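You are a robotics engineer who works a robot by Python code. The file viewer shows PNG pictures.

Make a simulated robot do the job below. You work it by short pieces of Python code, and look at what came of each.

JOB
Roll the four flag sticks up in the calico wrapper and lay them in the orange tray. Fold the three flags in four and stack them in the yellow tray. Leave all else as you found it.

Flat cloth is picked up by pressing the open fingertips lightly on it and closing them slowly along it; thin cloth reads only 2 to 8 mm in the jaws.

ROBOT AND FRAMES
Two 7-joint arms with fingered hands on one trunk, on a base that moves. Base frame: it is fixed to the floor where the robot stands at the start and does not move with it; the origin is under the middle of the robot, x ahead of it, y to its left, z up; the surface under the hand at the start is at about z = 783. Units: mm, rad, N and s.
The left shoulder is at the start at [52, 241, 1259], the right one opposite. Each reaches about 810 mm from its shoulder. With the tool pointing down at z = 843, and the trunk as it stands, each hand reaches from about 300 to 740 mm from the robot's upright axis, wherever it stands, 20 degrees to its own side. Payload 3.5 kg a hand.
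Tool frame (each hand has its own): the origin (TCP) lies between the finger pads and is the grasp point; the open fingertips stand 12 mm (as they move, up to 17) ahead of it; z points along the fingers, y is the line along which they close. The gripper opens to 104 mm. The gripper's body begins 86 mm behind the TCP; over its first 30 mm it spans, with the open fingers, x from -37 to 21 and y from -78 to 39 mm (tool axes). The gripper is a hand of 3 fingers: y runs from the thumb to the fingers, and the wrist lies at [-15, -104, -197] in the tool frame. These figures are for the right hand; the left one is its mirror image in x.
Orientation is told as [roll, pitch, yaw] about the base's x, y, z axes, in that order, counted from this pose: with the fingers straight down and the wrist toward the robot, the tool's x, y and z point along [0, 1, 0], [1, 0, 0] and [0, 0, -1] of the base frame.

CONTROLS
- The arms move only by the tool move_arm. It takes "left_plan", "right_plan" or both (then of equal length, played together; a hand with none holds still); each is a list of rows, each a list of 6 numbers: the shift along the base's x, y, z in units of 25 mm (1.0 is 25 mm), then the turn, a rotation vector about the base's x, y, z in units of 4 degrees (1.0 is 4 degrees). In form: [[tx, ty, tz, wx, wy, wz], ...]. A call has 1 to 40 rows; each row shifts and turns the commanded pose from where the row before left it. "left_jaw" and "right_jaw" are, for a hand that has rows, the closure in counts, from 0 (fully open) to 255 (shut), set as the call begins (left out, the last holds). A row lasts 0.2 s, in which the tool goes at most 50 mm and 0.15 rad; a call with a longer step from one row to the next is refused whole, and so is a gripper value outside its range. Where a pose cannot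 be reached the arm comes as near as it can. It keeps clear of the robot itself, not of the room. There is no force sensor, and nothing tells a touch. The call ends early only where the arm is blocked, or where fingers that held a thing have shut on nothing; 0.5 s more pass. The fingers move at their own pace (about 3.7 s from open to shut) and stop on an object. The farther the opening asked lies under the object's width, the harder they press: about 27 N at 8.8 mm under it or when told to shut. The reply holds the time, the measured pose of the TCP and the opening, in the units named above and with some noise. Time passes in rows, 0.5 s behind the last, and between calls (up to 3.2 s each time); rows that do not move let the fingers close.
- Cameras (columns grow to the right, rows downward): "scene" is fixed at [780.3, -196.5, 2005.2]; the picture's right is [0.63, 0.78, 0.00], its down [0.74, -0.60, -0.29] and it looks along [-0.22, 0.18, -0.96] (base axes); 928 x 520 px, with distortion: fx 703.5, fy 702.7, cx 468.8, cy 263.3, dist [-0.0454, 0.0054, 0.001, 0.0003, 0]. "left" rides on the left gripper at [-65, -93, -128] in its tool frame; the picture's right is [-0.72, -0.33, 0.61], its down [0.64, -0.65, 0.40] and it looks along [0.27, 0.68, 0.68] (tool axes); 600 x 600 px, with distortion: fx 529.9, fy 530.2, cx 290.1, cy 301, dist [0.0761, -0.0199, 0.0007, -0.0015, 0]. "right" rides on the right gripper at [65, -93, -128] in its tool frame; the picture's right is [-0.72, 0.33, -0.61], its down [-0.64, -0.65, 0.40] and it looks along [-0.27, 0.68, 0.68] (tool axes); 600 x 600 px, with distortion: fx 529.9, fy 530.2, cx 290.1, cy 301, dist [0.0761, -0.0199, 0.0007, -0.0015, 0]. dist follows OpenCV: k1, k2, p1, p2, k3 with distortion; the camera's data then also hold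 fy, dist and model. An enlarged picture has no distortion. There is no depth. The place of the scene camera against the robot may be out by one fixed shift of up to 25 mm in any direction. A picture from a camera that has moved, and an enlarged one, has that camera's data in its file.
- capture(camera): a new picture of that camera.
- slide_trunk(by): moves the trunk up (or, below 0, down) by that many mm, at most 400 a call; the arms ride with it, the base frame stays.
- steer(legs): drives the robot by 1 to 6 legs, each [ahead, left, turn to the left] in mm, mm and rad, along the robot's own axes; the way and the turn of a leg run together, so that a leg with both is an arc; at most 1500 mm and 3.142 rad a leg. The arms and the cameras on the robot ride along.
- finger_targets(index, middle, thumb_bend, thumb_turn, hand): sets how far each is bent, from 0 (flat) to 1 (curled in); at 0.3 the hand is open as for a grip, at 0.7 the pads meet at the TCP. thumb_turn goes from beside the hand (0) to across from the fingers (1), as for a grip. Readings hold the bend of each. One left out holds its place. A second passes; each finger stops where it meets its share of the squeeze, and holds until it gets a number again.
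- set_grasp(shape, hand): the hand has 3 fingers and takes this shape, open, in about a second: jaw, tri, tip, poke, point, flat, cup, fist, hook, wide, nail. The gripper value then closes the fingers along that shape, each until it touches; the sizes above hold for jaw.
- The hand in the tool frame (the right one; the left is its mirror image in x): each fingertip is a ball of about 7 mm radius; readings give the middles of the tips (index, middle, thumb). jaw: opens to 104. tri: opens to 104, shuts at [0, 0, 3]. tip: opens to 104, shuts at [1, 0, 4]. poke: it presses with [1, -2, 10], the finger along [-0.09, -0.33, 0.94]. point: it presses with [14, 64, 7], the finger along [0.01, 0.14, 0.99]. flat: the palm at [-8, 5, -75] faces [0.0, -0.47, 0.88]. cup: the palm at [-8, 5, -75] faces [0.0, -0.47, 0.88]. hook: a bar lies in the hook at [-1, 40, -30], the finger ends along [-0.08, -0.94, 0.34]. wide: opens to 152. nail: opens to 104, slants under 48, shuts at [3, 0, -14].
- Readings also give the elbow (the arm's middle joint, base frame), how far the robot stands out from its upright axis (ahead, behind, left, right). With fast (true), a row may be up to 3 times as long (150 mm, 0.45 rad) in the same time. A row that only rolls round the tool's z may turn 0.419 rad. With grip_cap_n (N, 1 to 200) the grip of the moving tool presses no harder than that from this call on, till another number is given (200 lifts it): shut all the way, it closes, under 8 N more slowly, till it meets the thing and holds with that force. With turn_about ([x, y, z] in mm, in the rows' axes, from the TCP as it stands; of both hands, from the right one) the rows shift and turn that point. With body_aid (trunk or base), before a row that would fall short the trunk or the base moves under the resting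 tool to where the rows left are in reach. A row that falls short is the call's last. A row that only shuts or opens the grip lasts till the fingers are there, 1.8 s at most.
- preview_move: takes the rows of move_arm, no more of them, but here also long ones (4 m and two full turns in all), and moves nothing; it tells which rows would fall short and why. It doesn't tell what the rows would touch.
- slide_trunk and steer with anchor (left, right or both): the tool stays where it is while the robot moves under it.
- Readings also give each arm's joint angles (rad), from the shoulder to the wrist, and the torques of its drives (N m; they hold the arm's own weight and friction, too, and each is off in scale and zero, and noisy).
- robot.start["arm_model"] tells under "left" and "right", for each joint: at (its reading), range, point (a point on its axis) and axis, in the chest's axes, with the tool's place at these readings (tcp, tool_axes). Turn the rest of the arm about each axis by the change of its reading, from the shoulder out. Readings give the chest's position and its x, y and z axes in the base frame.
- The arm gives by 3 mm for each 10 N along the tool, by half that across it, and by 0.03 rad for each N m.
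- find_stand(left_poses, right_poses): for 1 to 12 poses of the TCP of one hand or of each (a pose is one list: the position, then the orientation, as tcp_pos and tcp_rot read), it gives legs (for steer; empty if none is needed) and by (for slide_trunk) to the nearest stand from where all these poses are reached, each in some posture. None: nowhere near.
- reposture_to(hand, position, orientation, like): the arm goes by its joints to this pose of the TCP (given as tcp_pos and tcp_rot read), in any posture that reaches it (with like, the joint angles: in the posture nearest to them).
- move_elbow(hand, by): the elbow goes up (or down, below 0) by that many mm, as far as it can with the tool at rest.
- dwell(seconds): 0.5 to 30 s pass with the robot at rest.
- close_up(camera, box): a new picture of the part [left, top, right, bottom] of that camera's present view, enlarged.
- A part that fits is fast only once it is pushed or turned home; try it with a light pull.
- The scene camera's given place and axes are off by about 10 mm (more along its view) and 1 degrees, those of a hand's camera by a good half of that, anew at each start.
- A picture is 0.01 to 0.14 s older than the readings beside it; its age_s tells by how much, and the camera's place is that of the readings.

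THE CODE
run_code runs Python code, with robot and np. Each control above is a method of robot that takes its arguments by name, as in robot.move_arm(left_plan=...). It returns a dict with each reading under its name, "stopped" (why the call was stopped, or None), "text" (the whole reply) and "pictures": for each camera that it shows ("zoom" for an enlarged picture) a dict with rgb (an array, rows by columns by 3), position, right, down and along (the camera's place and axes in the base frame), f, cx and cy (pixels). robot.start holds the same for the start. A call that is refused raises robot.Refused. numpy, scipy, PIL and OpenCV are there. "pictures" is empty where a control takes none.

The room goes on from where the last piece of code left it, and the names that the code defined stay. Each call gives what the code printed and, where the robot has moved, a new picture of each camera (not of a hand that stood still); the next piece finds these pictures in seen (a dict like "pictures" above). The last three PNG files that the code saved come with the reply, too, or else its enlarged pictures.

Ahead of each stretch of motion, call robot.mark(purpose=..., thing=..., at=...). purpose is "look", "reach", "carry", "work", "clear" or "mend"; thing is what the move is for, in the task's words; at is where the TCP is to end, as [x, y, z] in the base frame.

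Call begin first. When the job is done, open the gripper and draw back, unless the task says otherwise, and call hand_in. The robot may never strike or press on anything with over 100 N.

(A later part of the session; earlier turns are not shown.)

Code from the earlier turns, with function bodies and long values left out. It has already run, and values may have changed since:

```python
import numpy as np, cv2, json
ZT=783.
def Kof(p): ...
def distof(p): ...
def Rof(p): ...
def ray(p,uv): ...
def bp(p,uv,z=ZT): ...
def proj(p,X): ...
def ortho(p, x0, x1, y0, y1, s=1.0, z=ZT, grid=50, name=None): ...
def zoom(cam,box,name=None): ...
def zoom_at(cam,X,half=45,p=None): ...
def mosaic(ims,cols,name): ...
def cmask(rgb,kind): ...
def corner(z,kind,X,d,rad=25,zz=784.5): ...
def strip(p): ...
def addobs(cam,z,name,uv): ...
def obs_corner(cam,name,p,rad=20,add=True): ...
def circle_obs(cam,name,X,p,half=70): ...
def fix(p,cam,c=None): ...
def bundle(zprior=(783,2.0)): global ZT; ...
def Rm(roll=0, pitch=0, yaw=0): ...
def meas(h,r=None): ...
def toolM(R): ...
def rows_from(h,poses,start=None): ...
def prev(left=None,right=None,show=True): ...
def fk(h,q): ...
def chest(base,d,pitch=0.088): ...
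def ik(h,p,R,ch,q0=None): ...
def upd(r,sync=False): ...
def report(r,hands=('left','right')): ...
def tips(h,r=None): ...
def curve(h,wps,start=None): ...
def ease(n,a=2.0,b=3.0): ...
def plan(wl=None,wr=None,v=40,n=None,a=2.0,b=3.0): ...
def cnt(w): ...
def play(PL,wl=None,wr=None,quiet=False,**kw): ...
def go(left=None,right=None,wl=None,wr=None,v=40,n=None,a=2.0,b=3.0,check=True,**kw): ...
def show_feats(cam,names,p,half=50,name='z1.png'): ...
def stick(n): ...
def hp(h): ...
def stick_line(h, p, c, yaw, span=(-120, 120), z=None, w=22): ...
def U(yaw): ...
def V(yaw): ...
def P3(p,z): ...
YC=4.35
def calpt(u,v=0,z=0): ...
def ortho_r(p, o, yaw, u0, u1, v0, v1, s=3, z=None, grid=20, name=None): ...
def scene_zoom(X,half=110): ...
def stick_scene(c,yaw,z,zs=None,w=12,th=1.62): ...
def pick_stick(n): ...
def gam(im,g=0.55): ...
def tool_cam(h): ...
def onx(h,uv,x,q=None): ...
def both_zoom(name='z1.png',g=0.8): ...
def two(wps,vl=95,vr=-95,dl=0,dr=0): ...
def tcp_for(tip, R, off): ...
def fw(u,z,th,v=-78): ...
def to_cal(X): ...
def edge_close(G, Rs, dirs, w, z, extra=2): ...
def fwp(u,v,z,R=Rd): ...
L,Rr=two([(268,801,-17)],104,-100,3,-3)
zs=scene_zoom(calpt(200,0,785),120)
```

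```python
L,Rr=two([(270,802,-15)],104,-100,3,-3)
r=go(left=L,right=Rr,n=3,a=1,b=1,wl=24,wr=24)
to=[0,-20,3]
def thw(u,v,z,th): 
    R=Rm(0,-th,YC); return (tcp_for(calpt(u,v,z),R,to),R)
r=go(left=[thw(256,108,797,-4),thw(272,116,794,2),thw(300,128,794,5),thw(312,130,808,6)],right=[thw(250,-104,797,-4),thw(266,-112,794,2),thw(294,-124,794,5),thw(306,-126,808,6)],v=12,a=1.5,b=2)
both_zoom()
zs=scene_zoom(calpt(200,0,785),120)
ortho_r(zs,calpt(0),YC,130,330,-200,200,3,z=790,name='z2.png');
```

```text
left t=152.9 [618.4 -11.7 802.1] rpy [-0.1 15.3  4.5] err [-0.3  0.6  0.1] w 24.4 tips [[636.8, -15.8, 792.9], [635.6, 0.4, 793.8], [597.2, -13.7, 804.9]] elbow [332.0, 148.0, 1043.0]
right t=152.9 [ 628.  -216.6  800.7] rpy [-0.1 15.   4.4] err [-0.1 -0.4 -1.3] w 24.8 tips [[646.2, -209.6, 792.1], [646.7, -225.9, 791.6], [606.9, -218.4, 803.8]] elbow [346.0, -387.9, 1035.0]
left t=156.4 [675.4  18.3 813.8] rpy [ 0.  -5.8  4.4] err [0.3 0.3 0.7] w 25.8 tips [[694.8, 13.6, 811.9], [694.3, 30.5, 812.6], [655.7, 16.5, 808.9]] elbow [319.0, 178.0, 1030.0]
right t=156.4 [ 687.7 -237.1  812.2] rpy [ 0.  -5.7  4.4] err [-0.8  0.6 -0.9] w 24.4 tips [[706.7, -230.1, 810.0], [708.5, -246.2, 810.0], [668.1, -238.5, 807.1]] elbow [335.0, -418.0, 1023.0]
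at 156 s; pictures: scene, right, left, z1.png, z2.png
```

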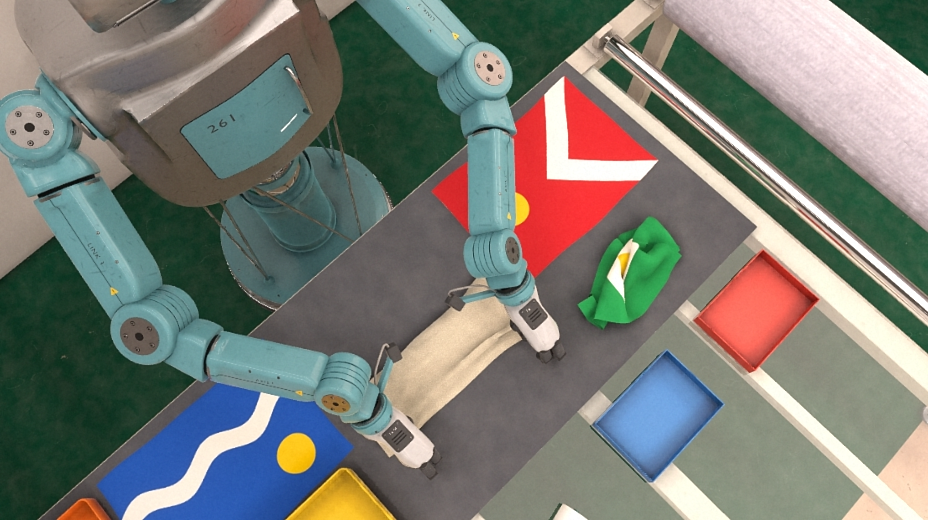

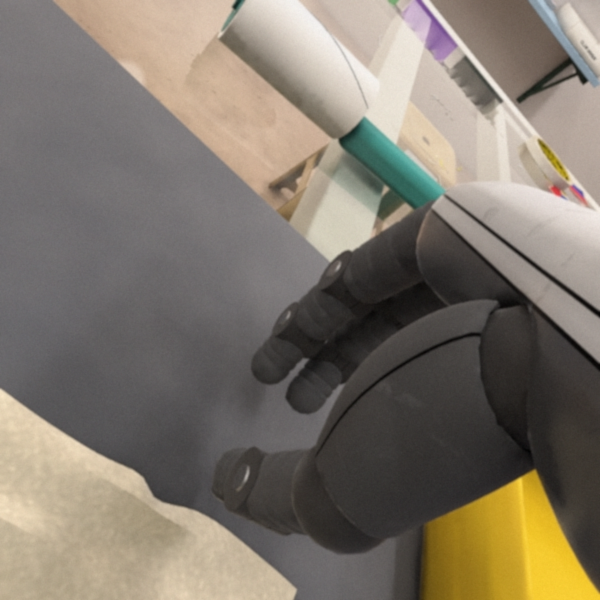

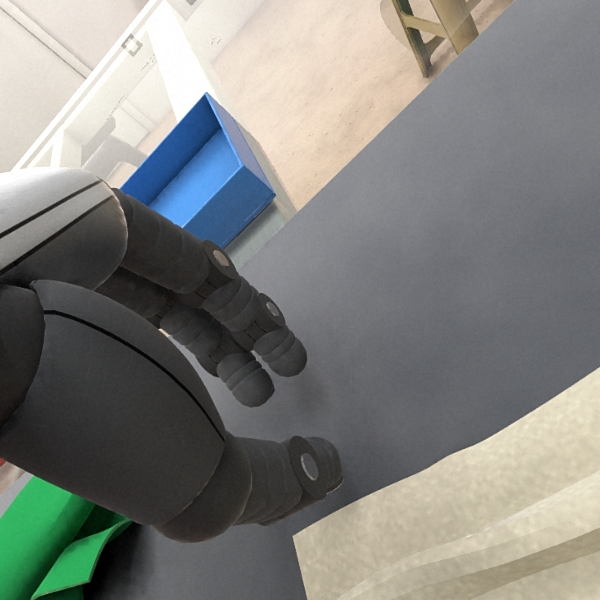

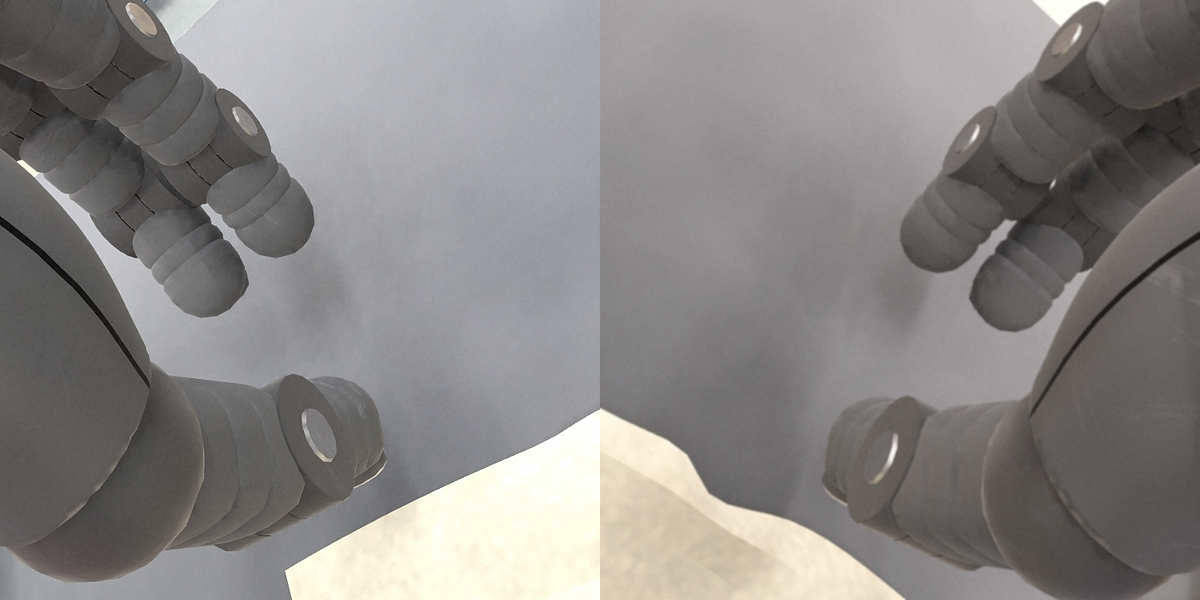

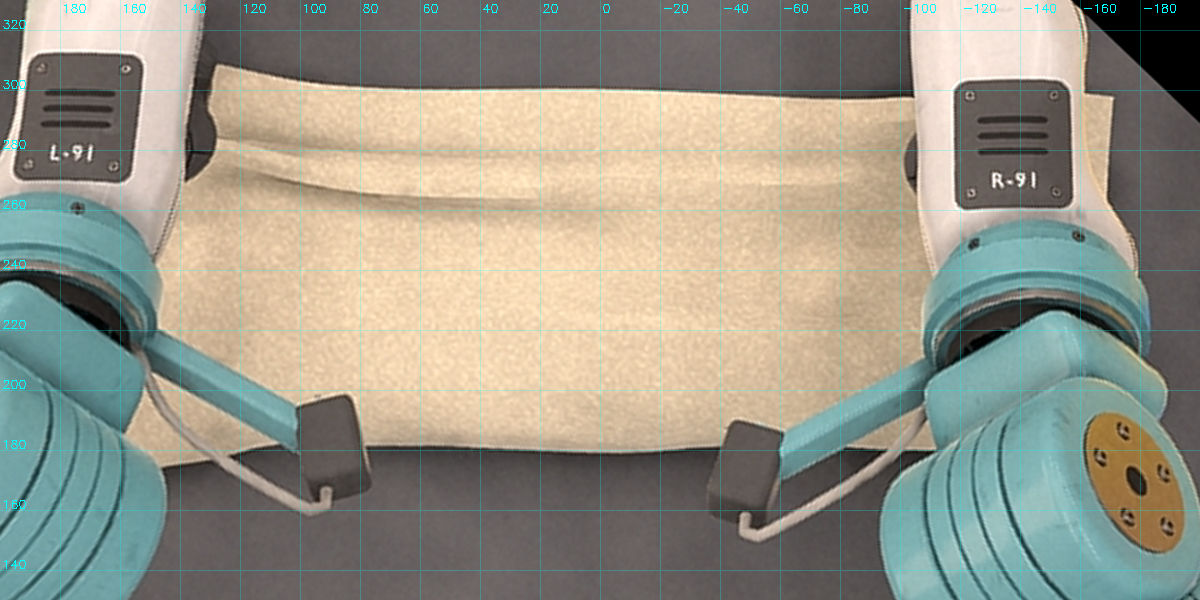

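```python
robot.mark(purpose='reach',thing='calico wrapper',at=calpt(205,88,797).tolist())
Rl=Rm(0,0,YC)
r=go(left=[(calpt(305,120,835),Rl),(calpt(240,96,842),Rl),(calpt(205,88,832),Rl)],right=[(calpt(300,-118,835),Rl),(calpt(240,-96,842),Rl),(calpt(205,-88,832),Rl)],v=26,wl=68,wr=68)
zs=scene_zoom(calpt(230,0,785),120)
ortho_r(zs,calpt(0),YC,130,330,-200,200,3,z=790,name='z2.png');
z=zoom_at('scene',calpt(240,140,790),45,fix(hp('scene'),'scene')); z2=zoom_at('scene',calpt(240,-150,790),45,fix(hp('scene'),'scene'))
mosaic([z['rgb'],z2['rgb']],1,'z1.png')
```

```text
left t=158.7 [552.3 -33.2 832.6] rpy [-0.1 -0.1  4.5] err [0.2 0.2 0.6] w 66.2 tips [[593.6, -35.6, 829.0], [592.3, -18.6, 829.4], [510.0, -36.0, 830.5]] elbow [297.0, 210.0, 1012.0]
right t=158.7 [ 564.6 -208.5  831.4] rpy [ 0.1 -0.2  4.4] err [-0.8  0.4 -0.6] w 68.2 tips [[604.6, -199.9, 826.7], [606.2, -216.1, 828.0], [523.4, -211.5, 828.5]] elbow [307.0, -464.0, 1000.0]
at 159 s; pictures: scene, right, left, z2.png, z1.png
```

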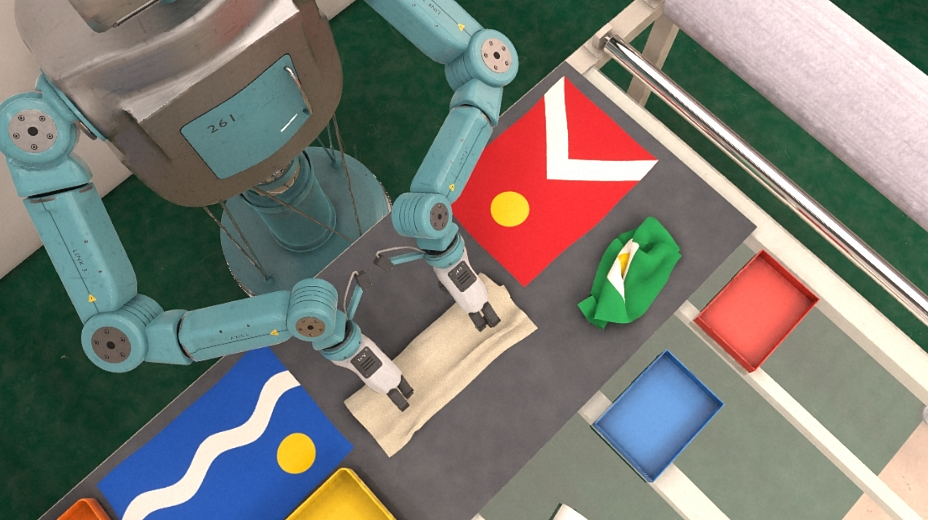

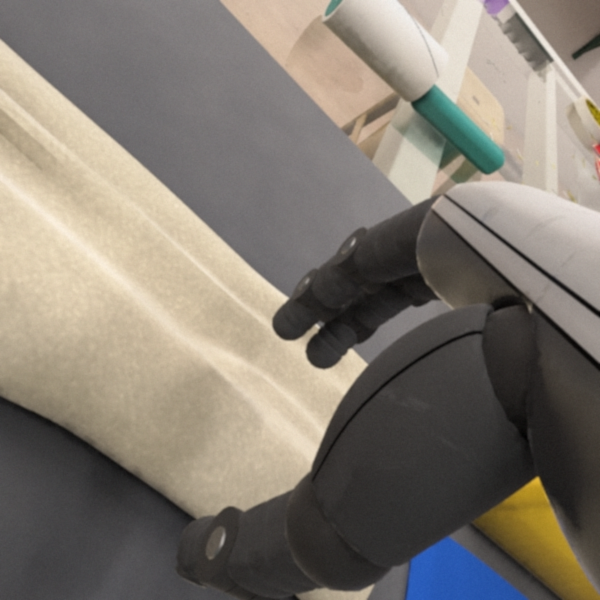

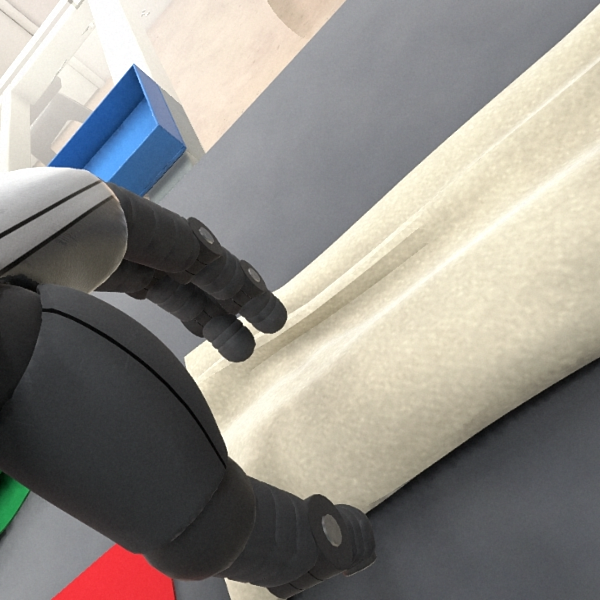

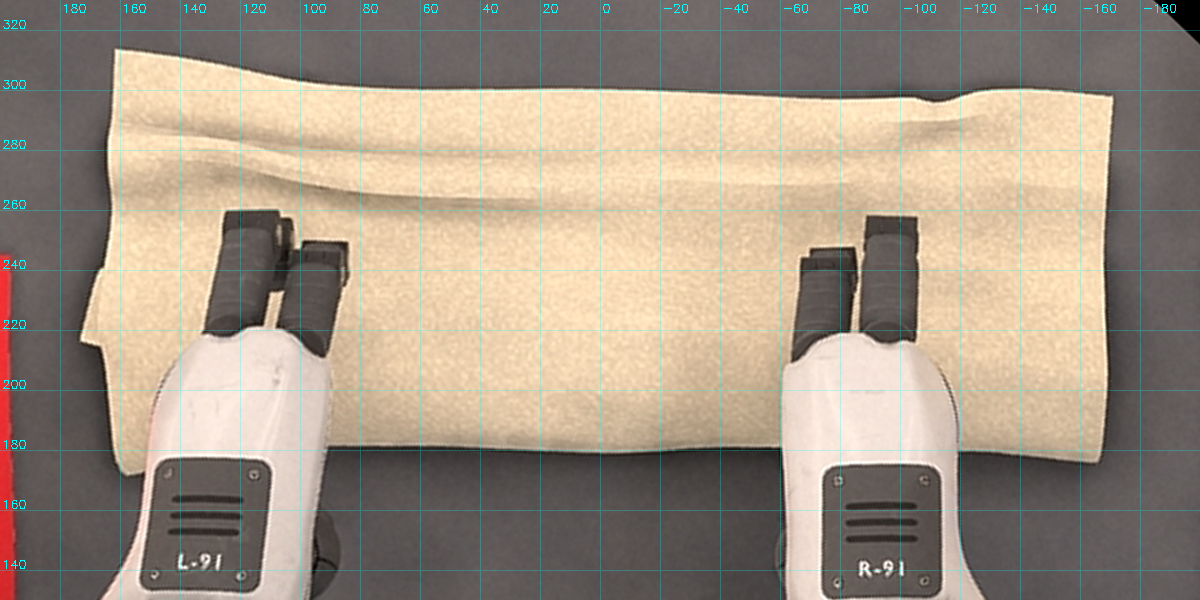

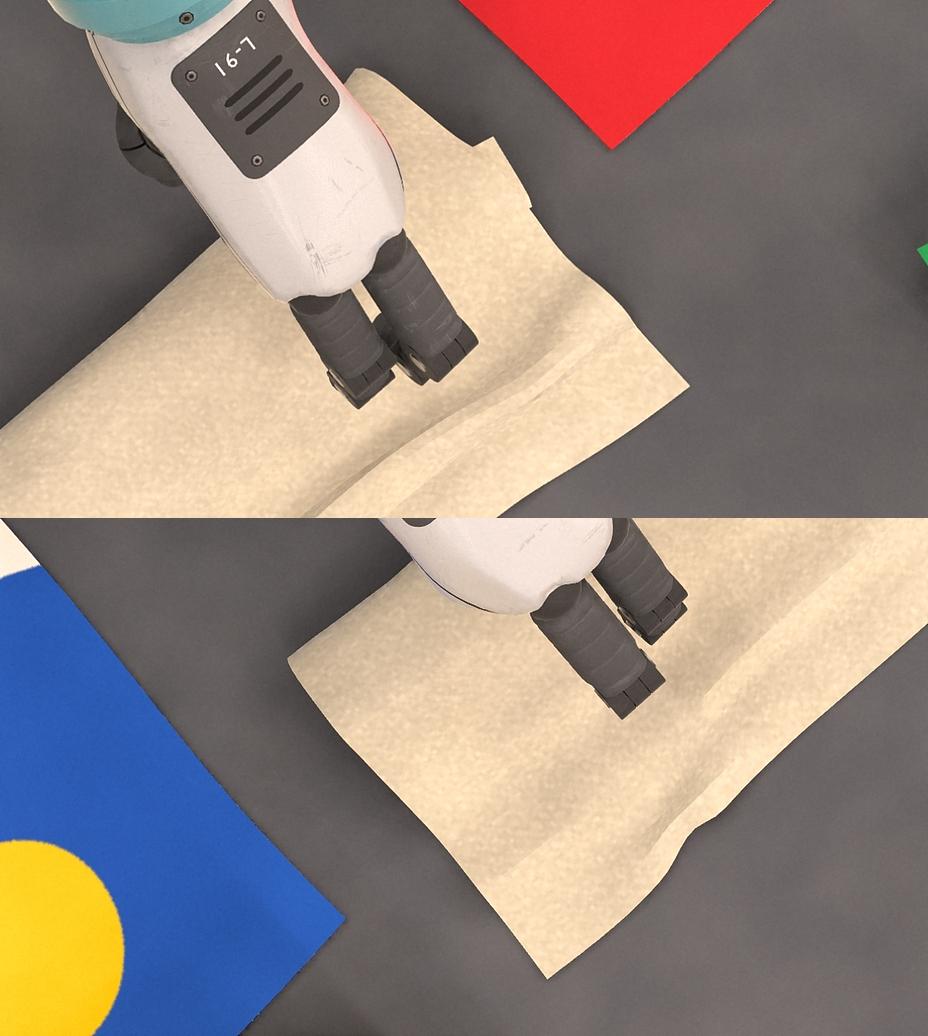

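```python
r=go(left=[(calpt(209,88,796.3),Rm(0,0.5,YC))],right=[(calpt(208,-88,796.6),Rm(0,0.5,YC))],v=12,b=3)
r=go(left=[calpt(205,88,795.6)],right=[calpt(204,-88,796.2)],n=9,a=1,b=1,wl=10,wr=10,grip_cap_n=10)
print(r['left_fingertips'],r['right_fingertips'])
both_zoom('z3.png')
robot.mark(purpose='work',thing='calico wrapper',at=calpt(255,88,799).tolist())
r=go(left=[calpt(204,88,818)],right=[calpt(204,-88,818)],v=7,a=2,b=1)
print(r['left_fingertips'],r['right_fingertips'])
both_zoom()
zs=scene_zoom(calpt(230,0,785),120)
ortho_r(zs,calpt(0),YC,130,330,-200,200,3,z=812,name='z2.png');
```

```text
left t=160.2 [556.4 -32.8 796.3] rpy [-0.1  0.7  4.5] err [0.3 0.3 0. ] w 66.2 tips [[597.7, -35.2, 792.1], [596.3, -18.2, 792.5], [514.1, -35.6, 794.8]] elbow [291.0, 203.0, 999.0]
right t=160.2 [ 568.1 -208.2  795.8] rpy [0.2 0.5 4.4] err [-0.3  0.5 -0.8] w 68.2 tips [[608.0, -199.6, 790.7], [609.7, -215.8, 791.9], [526.9, -211.2, 793.4]] elbow [301.0, -457.0, 989.0]
left t=163.3 [552.2 -33.1 796.1] rpy [-0.1  0.6  4.5] err [0.1 0.3 0.5] w 16.8 tips [[565.5, -37.9, 793.1], [562.5, -21.3, 793.2], [537.2, -35.4, 793.7]] elbow [289.0, 204.0, 998.0]
right t=163.3 [ 565.2 -208.6  797.6] rpy [0.2 0.4 4.3] err [0.8 0.4 1.4] w 17.8 tips [[578.1, -202.0, 793.8], [578.8, -218.8, 793.7], [544.6, -210.2, 793.8]] elbow [300.0, -459.0, 988.0]
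[[-5.8, 12.9, 2.9], [11.0, 11.2, 2.8], [-1.1, -15.1, 2.6]] [[5.6, 13.4, 3.7], [-11.2, 12.8, 3.8], [-0.1, -20.6, 3.9]]
left t=164.6 [551.9 -33.  818.2] rpy [-0.1  0.7  4.5] err [0.8 0.5 0.2] w 16.0 tips [[563.8, -39.3, 815.2], [561.6, -21.2, 815.4], [540.0, -35.2, 817.2]] elbow [295.0, 208.0, 1008.0]
right t=164.6 [ 563.9 -208.5  817.5] rpy [0.2 0.6 4.4] err [-0.5  0.5 -0.5] w 17.0 tips [[575.4, -201.8, 813.5], [576.9, -218.0, 814.5], [546.0, -209.5, 816.0]] elbow [306.0, -463.0, 997.0]
[[-7.2, 11.4, 2.9], [11.0, 10.6, 2.7], [-1.3, -12.0, 1.1]] [[5.8, 12.0, 3.9], [-10.5, 12.3, 2.8], [0.4, -17.9, 1.7]]
at 165 s; pictures: scene, right, left, z3.png, z1.png, z2.png
```

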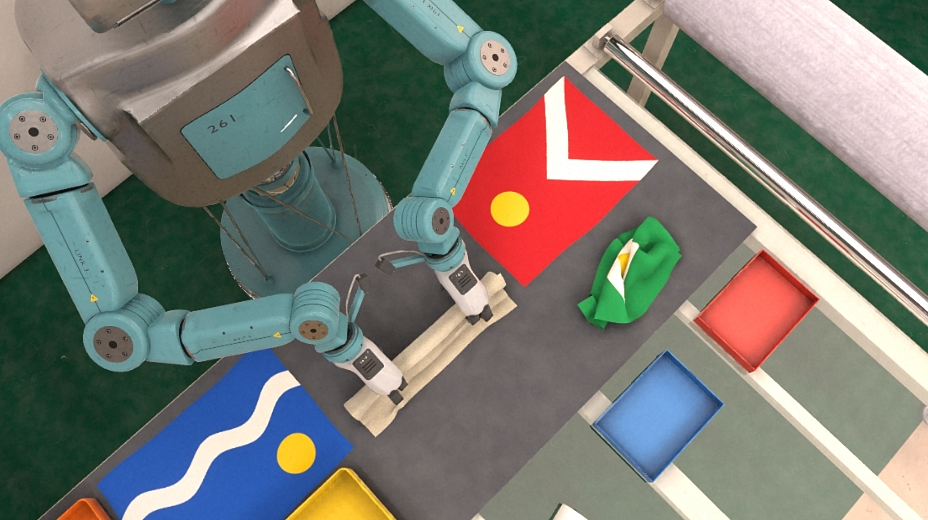

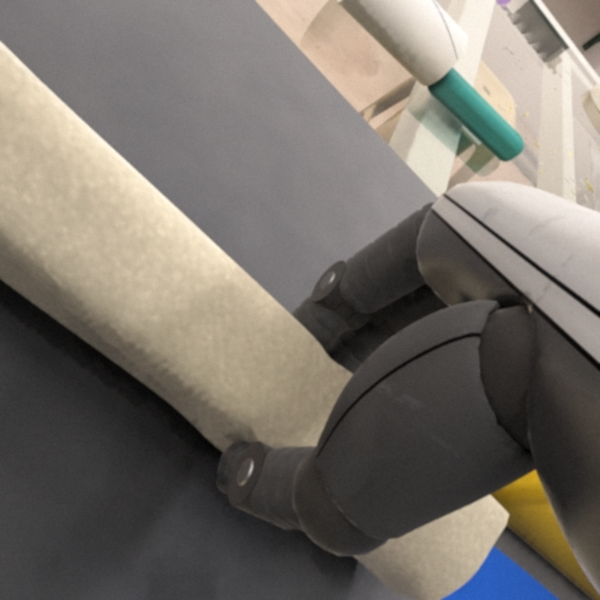

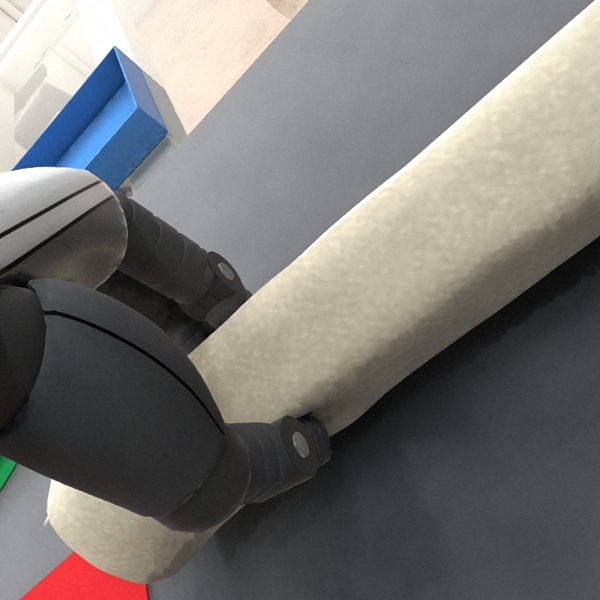

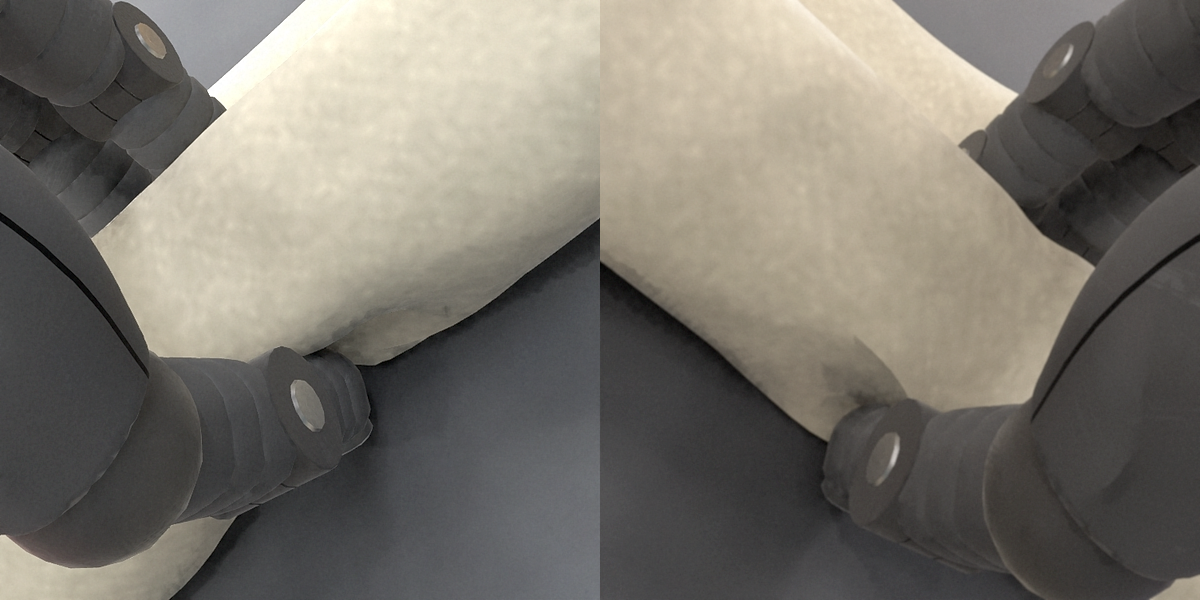

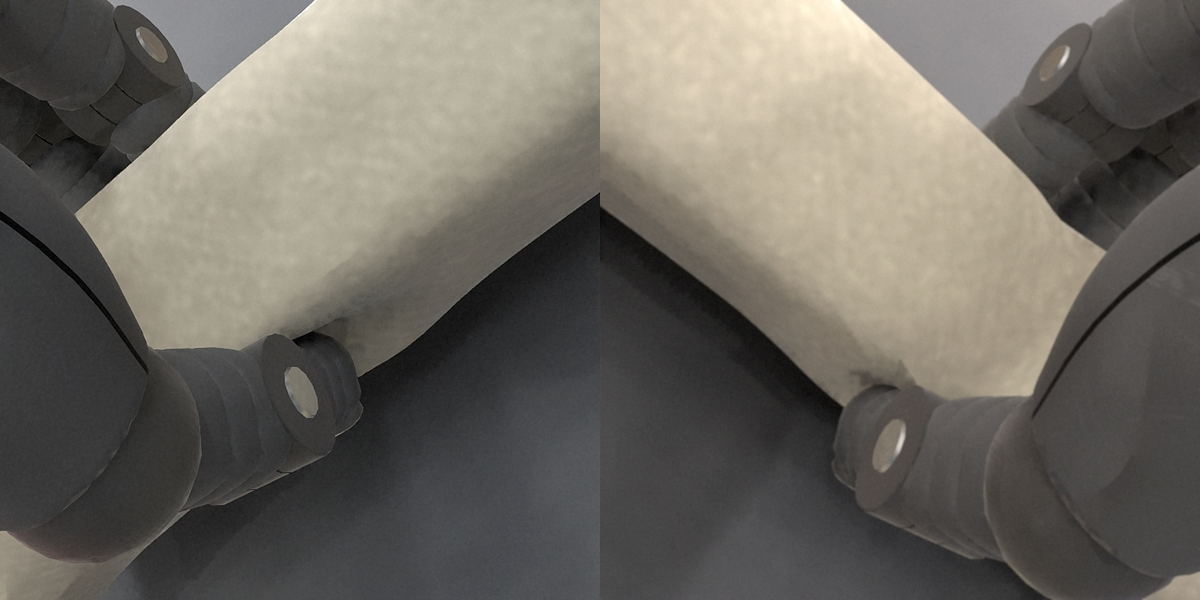

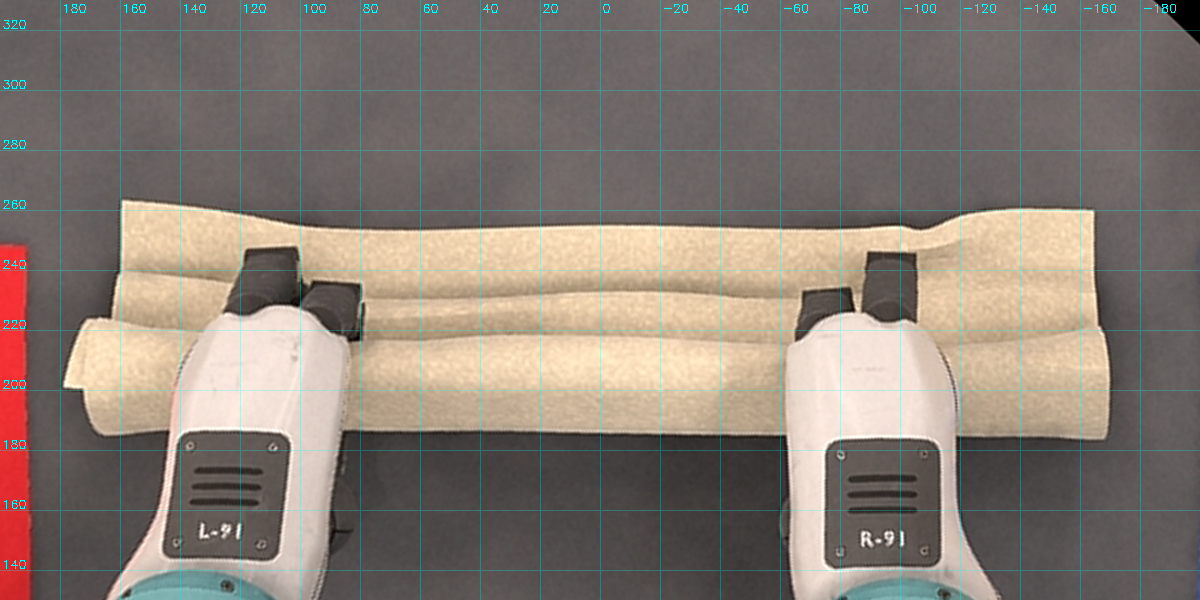

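```python
L,Rr=two([(192,855,8),(180,880,24)],88,-88)
r=go(left=L,right=Rr,v=20,a=2,b=2)
print(r['left_fingertips'],r['right_fingertips'])
mosaic([hp('left')['rgb'],hp('right')['rgb']],2,'z3.png')
L,Rr=two([(192,858,33),(228,828,40),(262,806,40)],88,-88)
r=go(left=L,right=Rr,v=18,a=2,b=3)
print(r['left_fingertips'],r['right_fingertips'])
zs=scene_zoom(calpt(230,0,785),120)
ortho_r(zs,calpt(0),YC,130,330,-200,200,3,z=795,name='z2.png');
```

```text
left t=167.5 [527.6 -34.5 880.4] rpy [  0.1 -23.6   4.4] err [0.5 0.8 0.4] w 16.0 tips [[538.5, -39.9, 881.5], [537.5, -22.7, 882.2], [517.2, -36.6, 874.6]] elbow [275.0, 235.0, 999.0]
right t=167.5 [ 540.6 -210.   879.7] rpy [  0.1 -23.9   4.4] err [ 0.1  0.8 -0.3] w 15.6 tips [[552.0, -203.1, 880.8], [552.3, -220.2, 881.0], [526.0, -210.8, 871.3]] elbow [275.0, -501.0, 983.0]
[[-6.2, 10.0, 3.2], [11.0, 10.6, 2.7], [-1.3, -12.0, 1.1]] [[6.0, 11.3, 3.8], [-11.1, 10.5, 3.2], [0.3, -16.8, 1.8]]
left t=171.0 [609.7 -28.4 806.1] rpy [ -0.1 -40.1   4.4] err [0.8 0.7 0.1] w 15.8 tips [[619.9, -33.8, 810.1], [618.7, -16.7, 810.8], [601.4, -30.3, 797.5]] elbow [268.0, 203.0, 971.0]
right t=171.0 [ 622.3 -203.7  805.4] rpy [  0.  -39.8   4.3] err [ 0.1  0.9 -0.6] w 12.6 tips [[631.2, -196.7, 808.2], [630.9, -213.5, 808.6], [611.6, -204.2, 794.0]] elbow [267.0, -462.0, 954.0]
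[[-6.2, 10.0, 3.2], [11.0, 10.6, 2.7], [-1.3, -12.0, 1.1]] [[6.3, 9.0, 3.9], [-10.4, 8.1, 2.6], [0.3, -15.5, 1.9]]
at 171 s; pictures: scene, right, left, z3.png, z2.png
```

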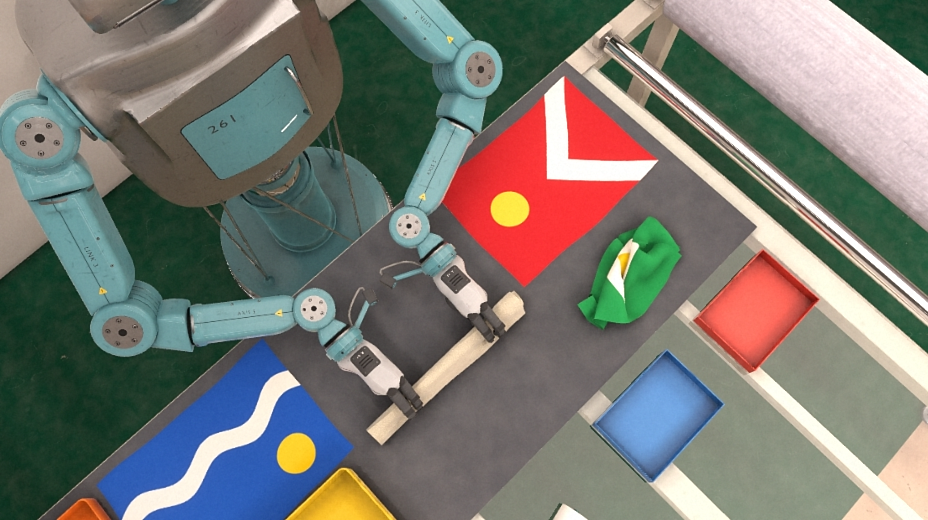

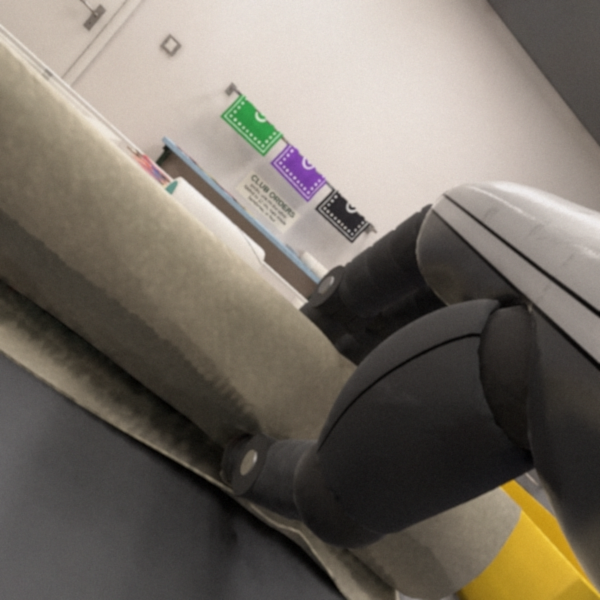

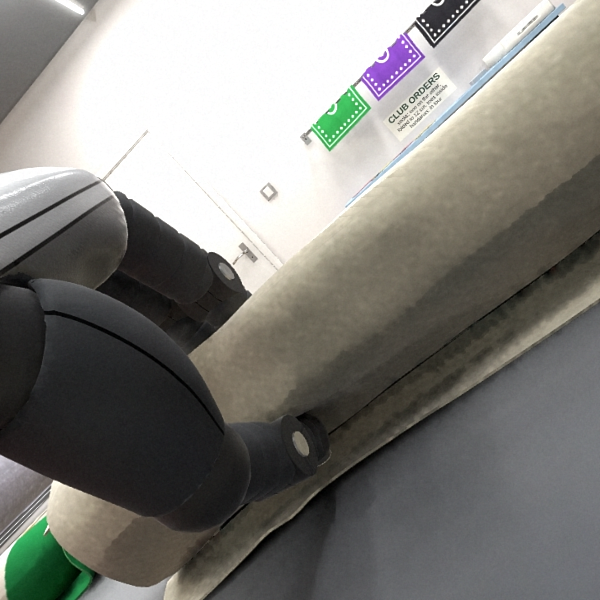

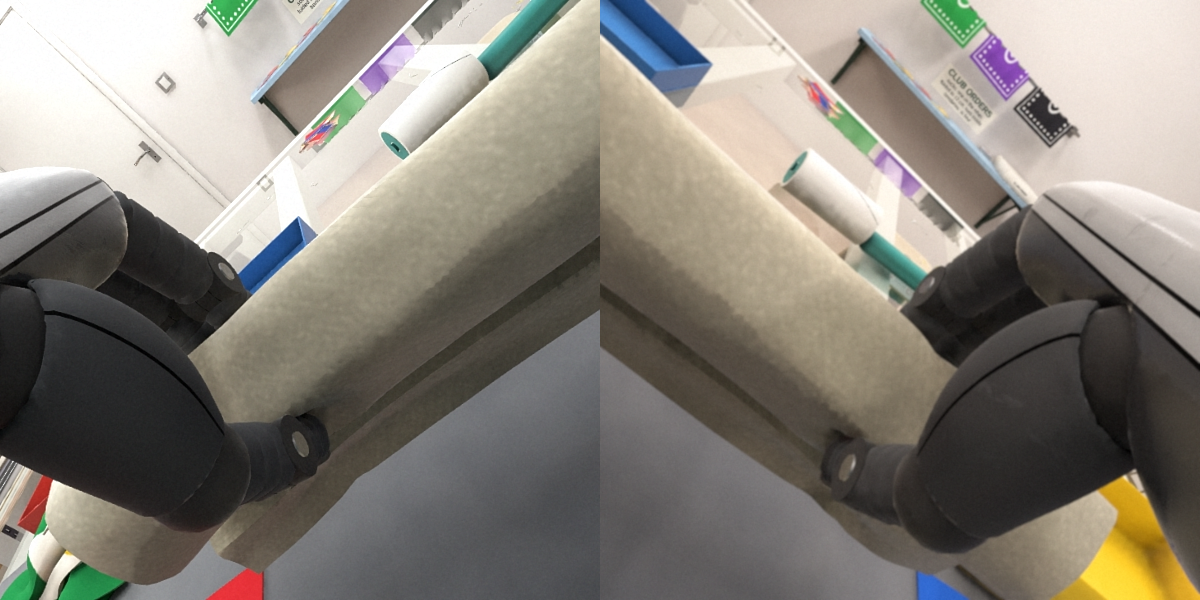

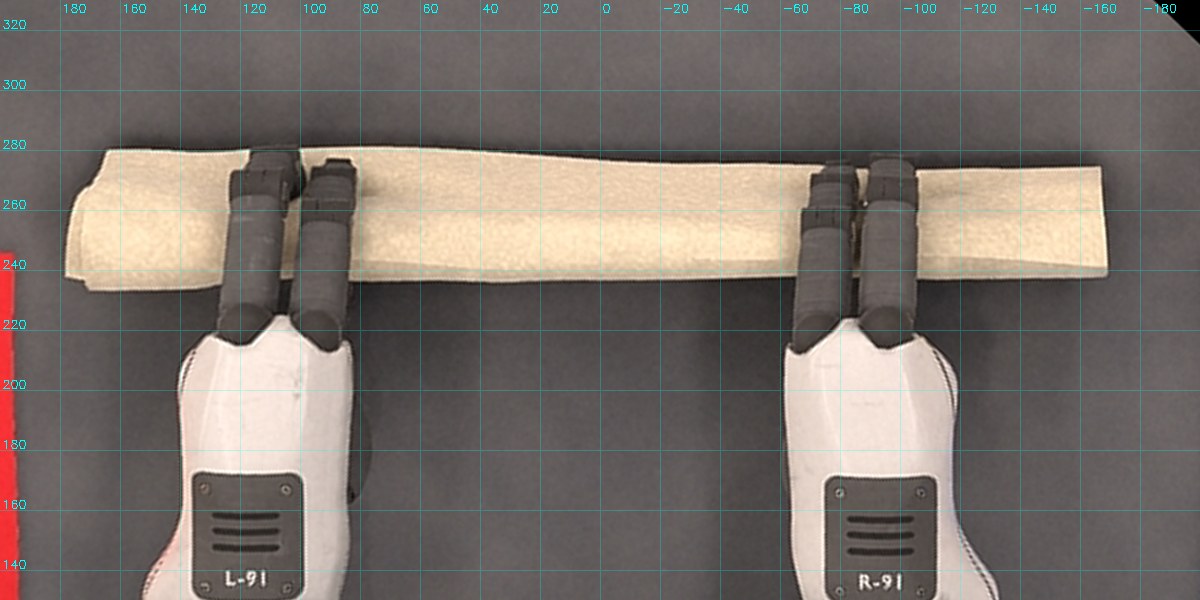

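```python
robot.mark(purpose='clear',thing='calico wrapper',at=calpt(235,88,835).tolist())
R40=Rm(0,-40,YC)
ts=np.arange(1,9)/8
PL={'left':[(calpt(262-4*t,88,805.5+14*t),R40) for t in ts],'right':[(calpt(262-4*t,-88,807+14*t),R40) for t in ts]}
r=play(PL,wl=58,wr=58)
r=go(left=[(calpt(238,88,824),R40),(calpt(215,110,850),Rm(0,-28,YC)),(calpt(170,210,900),Rm(0,0,YC))],right=[(calpt(238,-88,826),R40),(calpt(228,-80,848),Rm(0,-24,YC)),(calpt(255,-10,850),Rm(0,0,YC))],v=30,wl=68,wr=68)
zs=scene_zoom(calpt(250,0,785),110)
ortho_r(zs,calpt(0),YC,170,330,-200,200,3.5,z=795,name='z2.png');
```

```text
left t=173.5 [606.2 -28.6 821.6] rpy [ -0.2 -40.1   4.5] err [1.3 0.8 2.1] w 63.2 tips [[636.6, -32.4, 841.8], [635.2, -16.1, 841.1], [575.9, -30.8, 792.5]] elbow [271.0, 209.0, 978.0]
right t=173.5 [ 617.7 -203.5  820.9] rpy [ -0.1 -39.9   4.4] err [-0.6  1.4 -0.1] w 62.8 tips [[646.8, -195.5, 839.8], [649.4, -212.0, 841.1], [588.8, -205.8, 792.5]] elbow [267.0, -467.0, 957.0]
left t=176.5 [508.4  86.6 900.9] rpy [-0.2  0.   4.1] err [0.5 1.  0.9] w 67.2 tips [[549.6, 82.9, 897.5], [548.5, 100.9, 897.0], [465.4, 83.0, 897.8]] elbow [247.0, 325.0, 1069.0]
right t=176.5 [ 609.4 -125.9  850.3] rpy [0.  0.  4.3] err [0.  1.5 0.3] w 67.6 tips [[650.2, -115.8, 846.2], [651.3, -133.8, 846.9], [567.3, -128.9, 848.0]] elbow [343.0, -375.0, 1027.0]
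at 176 s; pictures: scene, right, left, z2.png
```

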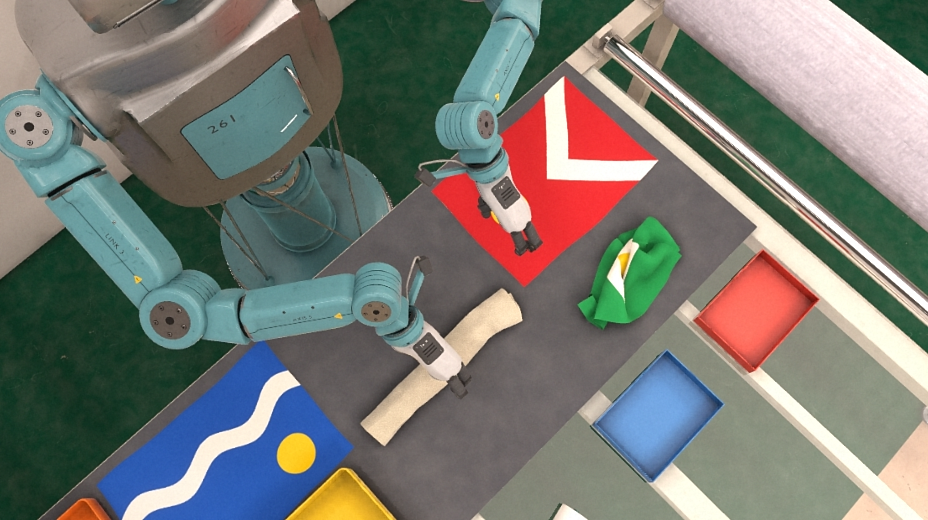

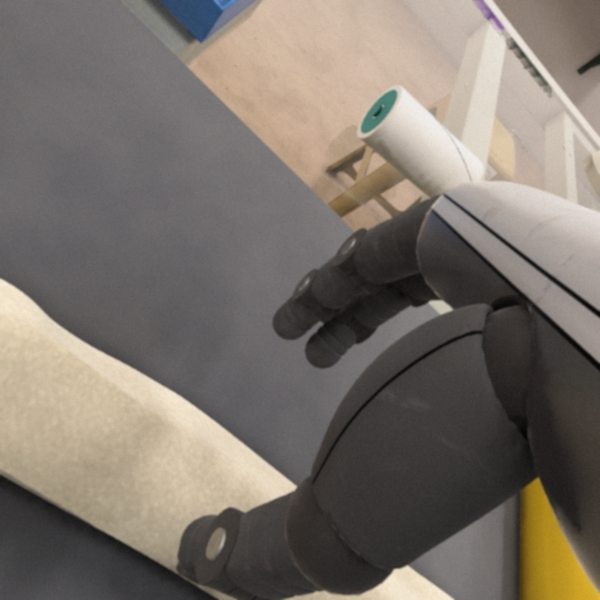

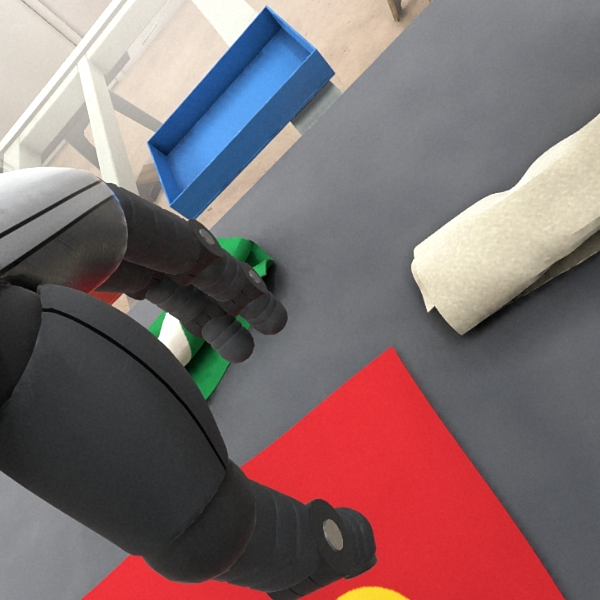

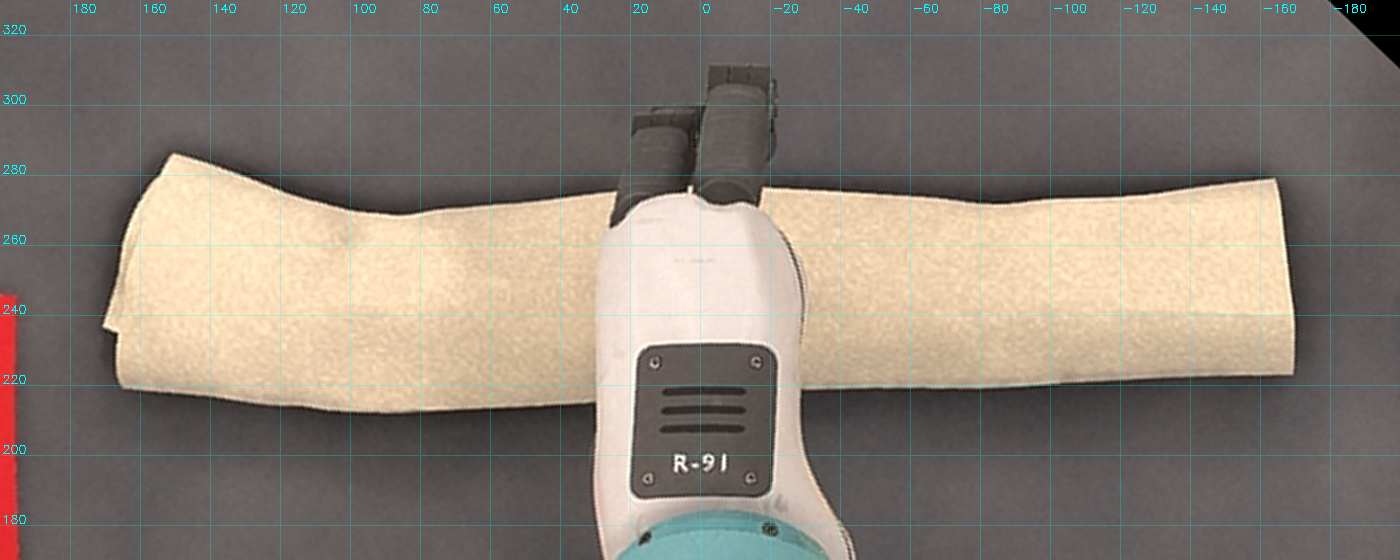

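```python
z=zoom('left',[390,110,600,350],'z1.png')
z=zoom('right',[0,270,330,600],'z2.png')
for base in [(10,-520,.08),(10,-620,.08),(10,-720,.08)]:
    ch=chest(base,-85,0.154); ch=(ch[0]+[24,2,0],ch[1])
    for yaw in (94,-86):
        e,q=ik('right',[590,-750,805],Rm(0,0,yaw),ch); pts=fk('right',q)[2]
        print(base,yaw,round(e,1),q.round(2),(ch[0]+ch[1]@pts[3]).round(0))
ps=fix(hp('scene'),'scene')
print(bp(ps,[[0,280],[200,120],[85,190]],0).round(0))
print(bp(ps,[[83,498],[95,499],[56,519],[110,519]],ZT+45).round(0))
```

```text
(10, -520, 0.08) 94 0.0 [ 0.96  0.38 -0.21  0.9   1.07 -1.7  -1.56] [ 333. -842.  998.]
(10, -520, 0.08) -86 0.0 [ 0.84  0.09 -0.39  1.23 -0.34 -2.    1.7 ] [ 313. -753.  955.]
(10, -620, 0.08) 94 0.0 [ 0.95  0.24 -0.31  0.98  1.03 -1.61 -1.38] [ 337. -898.  986.]
(10, -620, 0.08) -86 0.0 [ 0.94 -0.12 -0.47  0.99 -0.38 -2.    1.85] [ 326. -786.  980.]
(10, -720, 0.08) 94 0.0 [ 1.01  0.05 -0.39  0.89  0.95 -1.51 -1.27] [ 346. -940.  995.]
(10, -720, 0.08) -86 0.5 [ 1.33 -0.39 -1.03  0.21  0.3  -1.72  2.19] [ 344. -796. 1083.]
[[-557. -945.    0.]
 [-618. -180.    0.]
 [-645. -593.    0.]]
[[ 409. -704.  828.]
 [ 423. -689.  828.]
 [ 409. -755.  828.]
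 [ 464. -686.  828.]]
at 176 s; pictures: z1.png, z2.png
```

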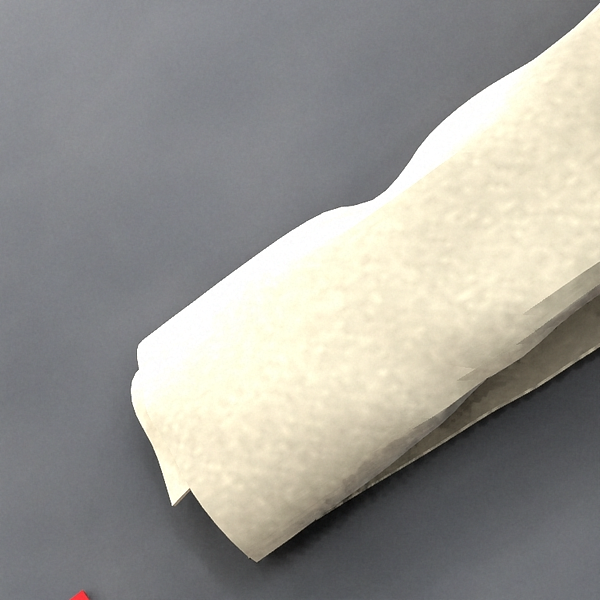

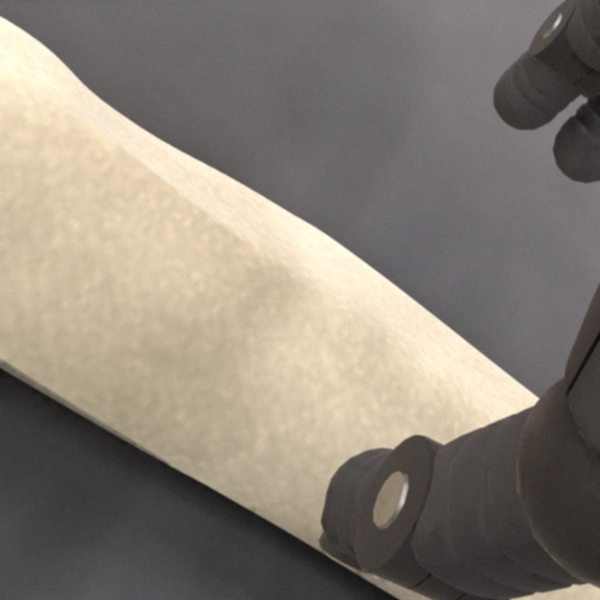

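```python
gR=calpt(247,5)
robot.mark(purpose='reach',thing='rolled calico wrapper',at=P3(gR,796).tolist())
r=go(right=[(P3(gR,828),Rm(0,0,YC+0.8)),(P3(gR,795.6),Rm(0,0,YC+0.8))],v=12,b=3,wr=76)
r=go(right=[P3(gR,795.4)],n=11,a=1,b=1,wr=12,grip_cap_n=12)
print(r['right_fingertips'])
robot.mark(purpose='carry',thing='rolled calico wrapper',at=[590,-750,805])
r=go(right=[P3(gR,830)],v=8,a=2,b=1)
print(r['right_fingertips'])
zs=scene_zoom(calpt(250,0,785),110)
ortho_r(zs,calpt(0),YC,170,330,-200,200,3.5,z=835,name='z2.png');
z=zoom('left',[350,20,600,350],'z1.png')
```

```text
right t=178.4 [ 599.8 -111.5  795.8] rpy [ 0.  -0.1  5.4] err [-0.4  1.5  0.2] w 75.6 tips [[644.8, -101.1, 792.3], [646.0, -118.8, 792.6], [553.6, -116.3, 792.1]] elbow [329.0, -360.0, 1005.0]
right t=181.8 [ 600.8 -110.4  802.2] rpy [ 0.1 -0.3  5.5] err [0.6 2.6 6.8] w 14.6 tips [[611.4, -103.0, 798.3], [614.0, -120.2, 797.8], [585.0, -112.8, 800.2]] elbow [331.0, -360.0, 1007.0]
[[6.3, 11.2, 4.0], [-11.0, 12.2, 4.4], [-0.9, -16.0, 1.9]]
right t=183.8 [ 599.8 -112.2  830.5] rpy [-0.1 -0.1  5.4] err [-0.4  0.8  0.5] w 7.6 tips [[609.1, -105.3, 826.6], [609.9, -121.7, 825.9], [583.0, -113.8, 827.2]] elbow [337.0, -367.0, 1019.0]
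[[6.0, 9.9, 3.9], [-10.4, 9.2, 4.6], [0.0, -16.9, 3.3]]
at 184 s; pictures: scene, right, z2.png, z1.png
```

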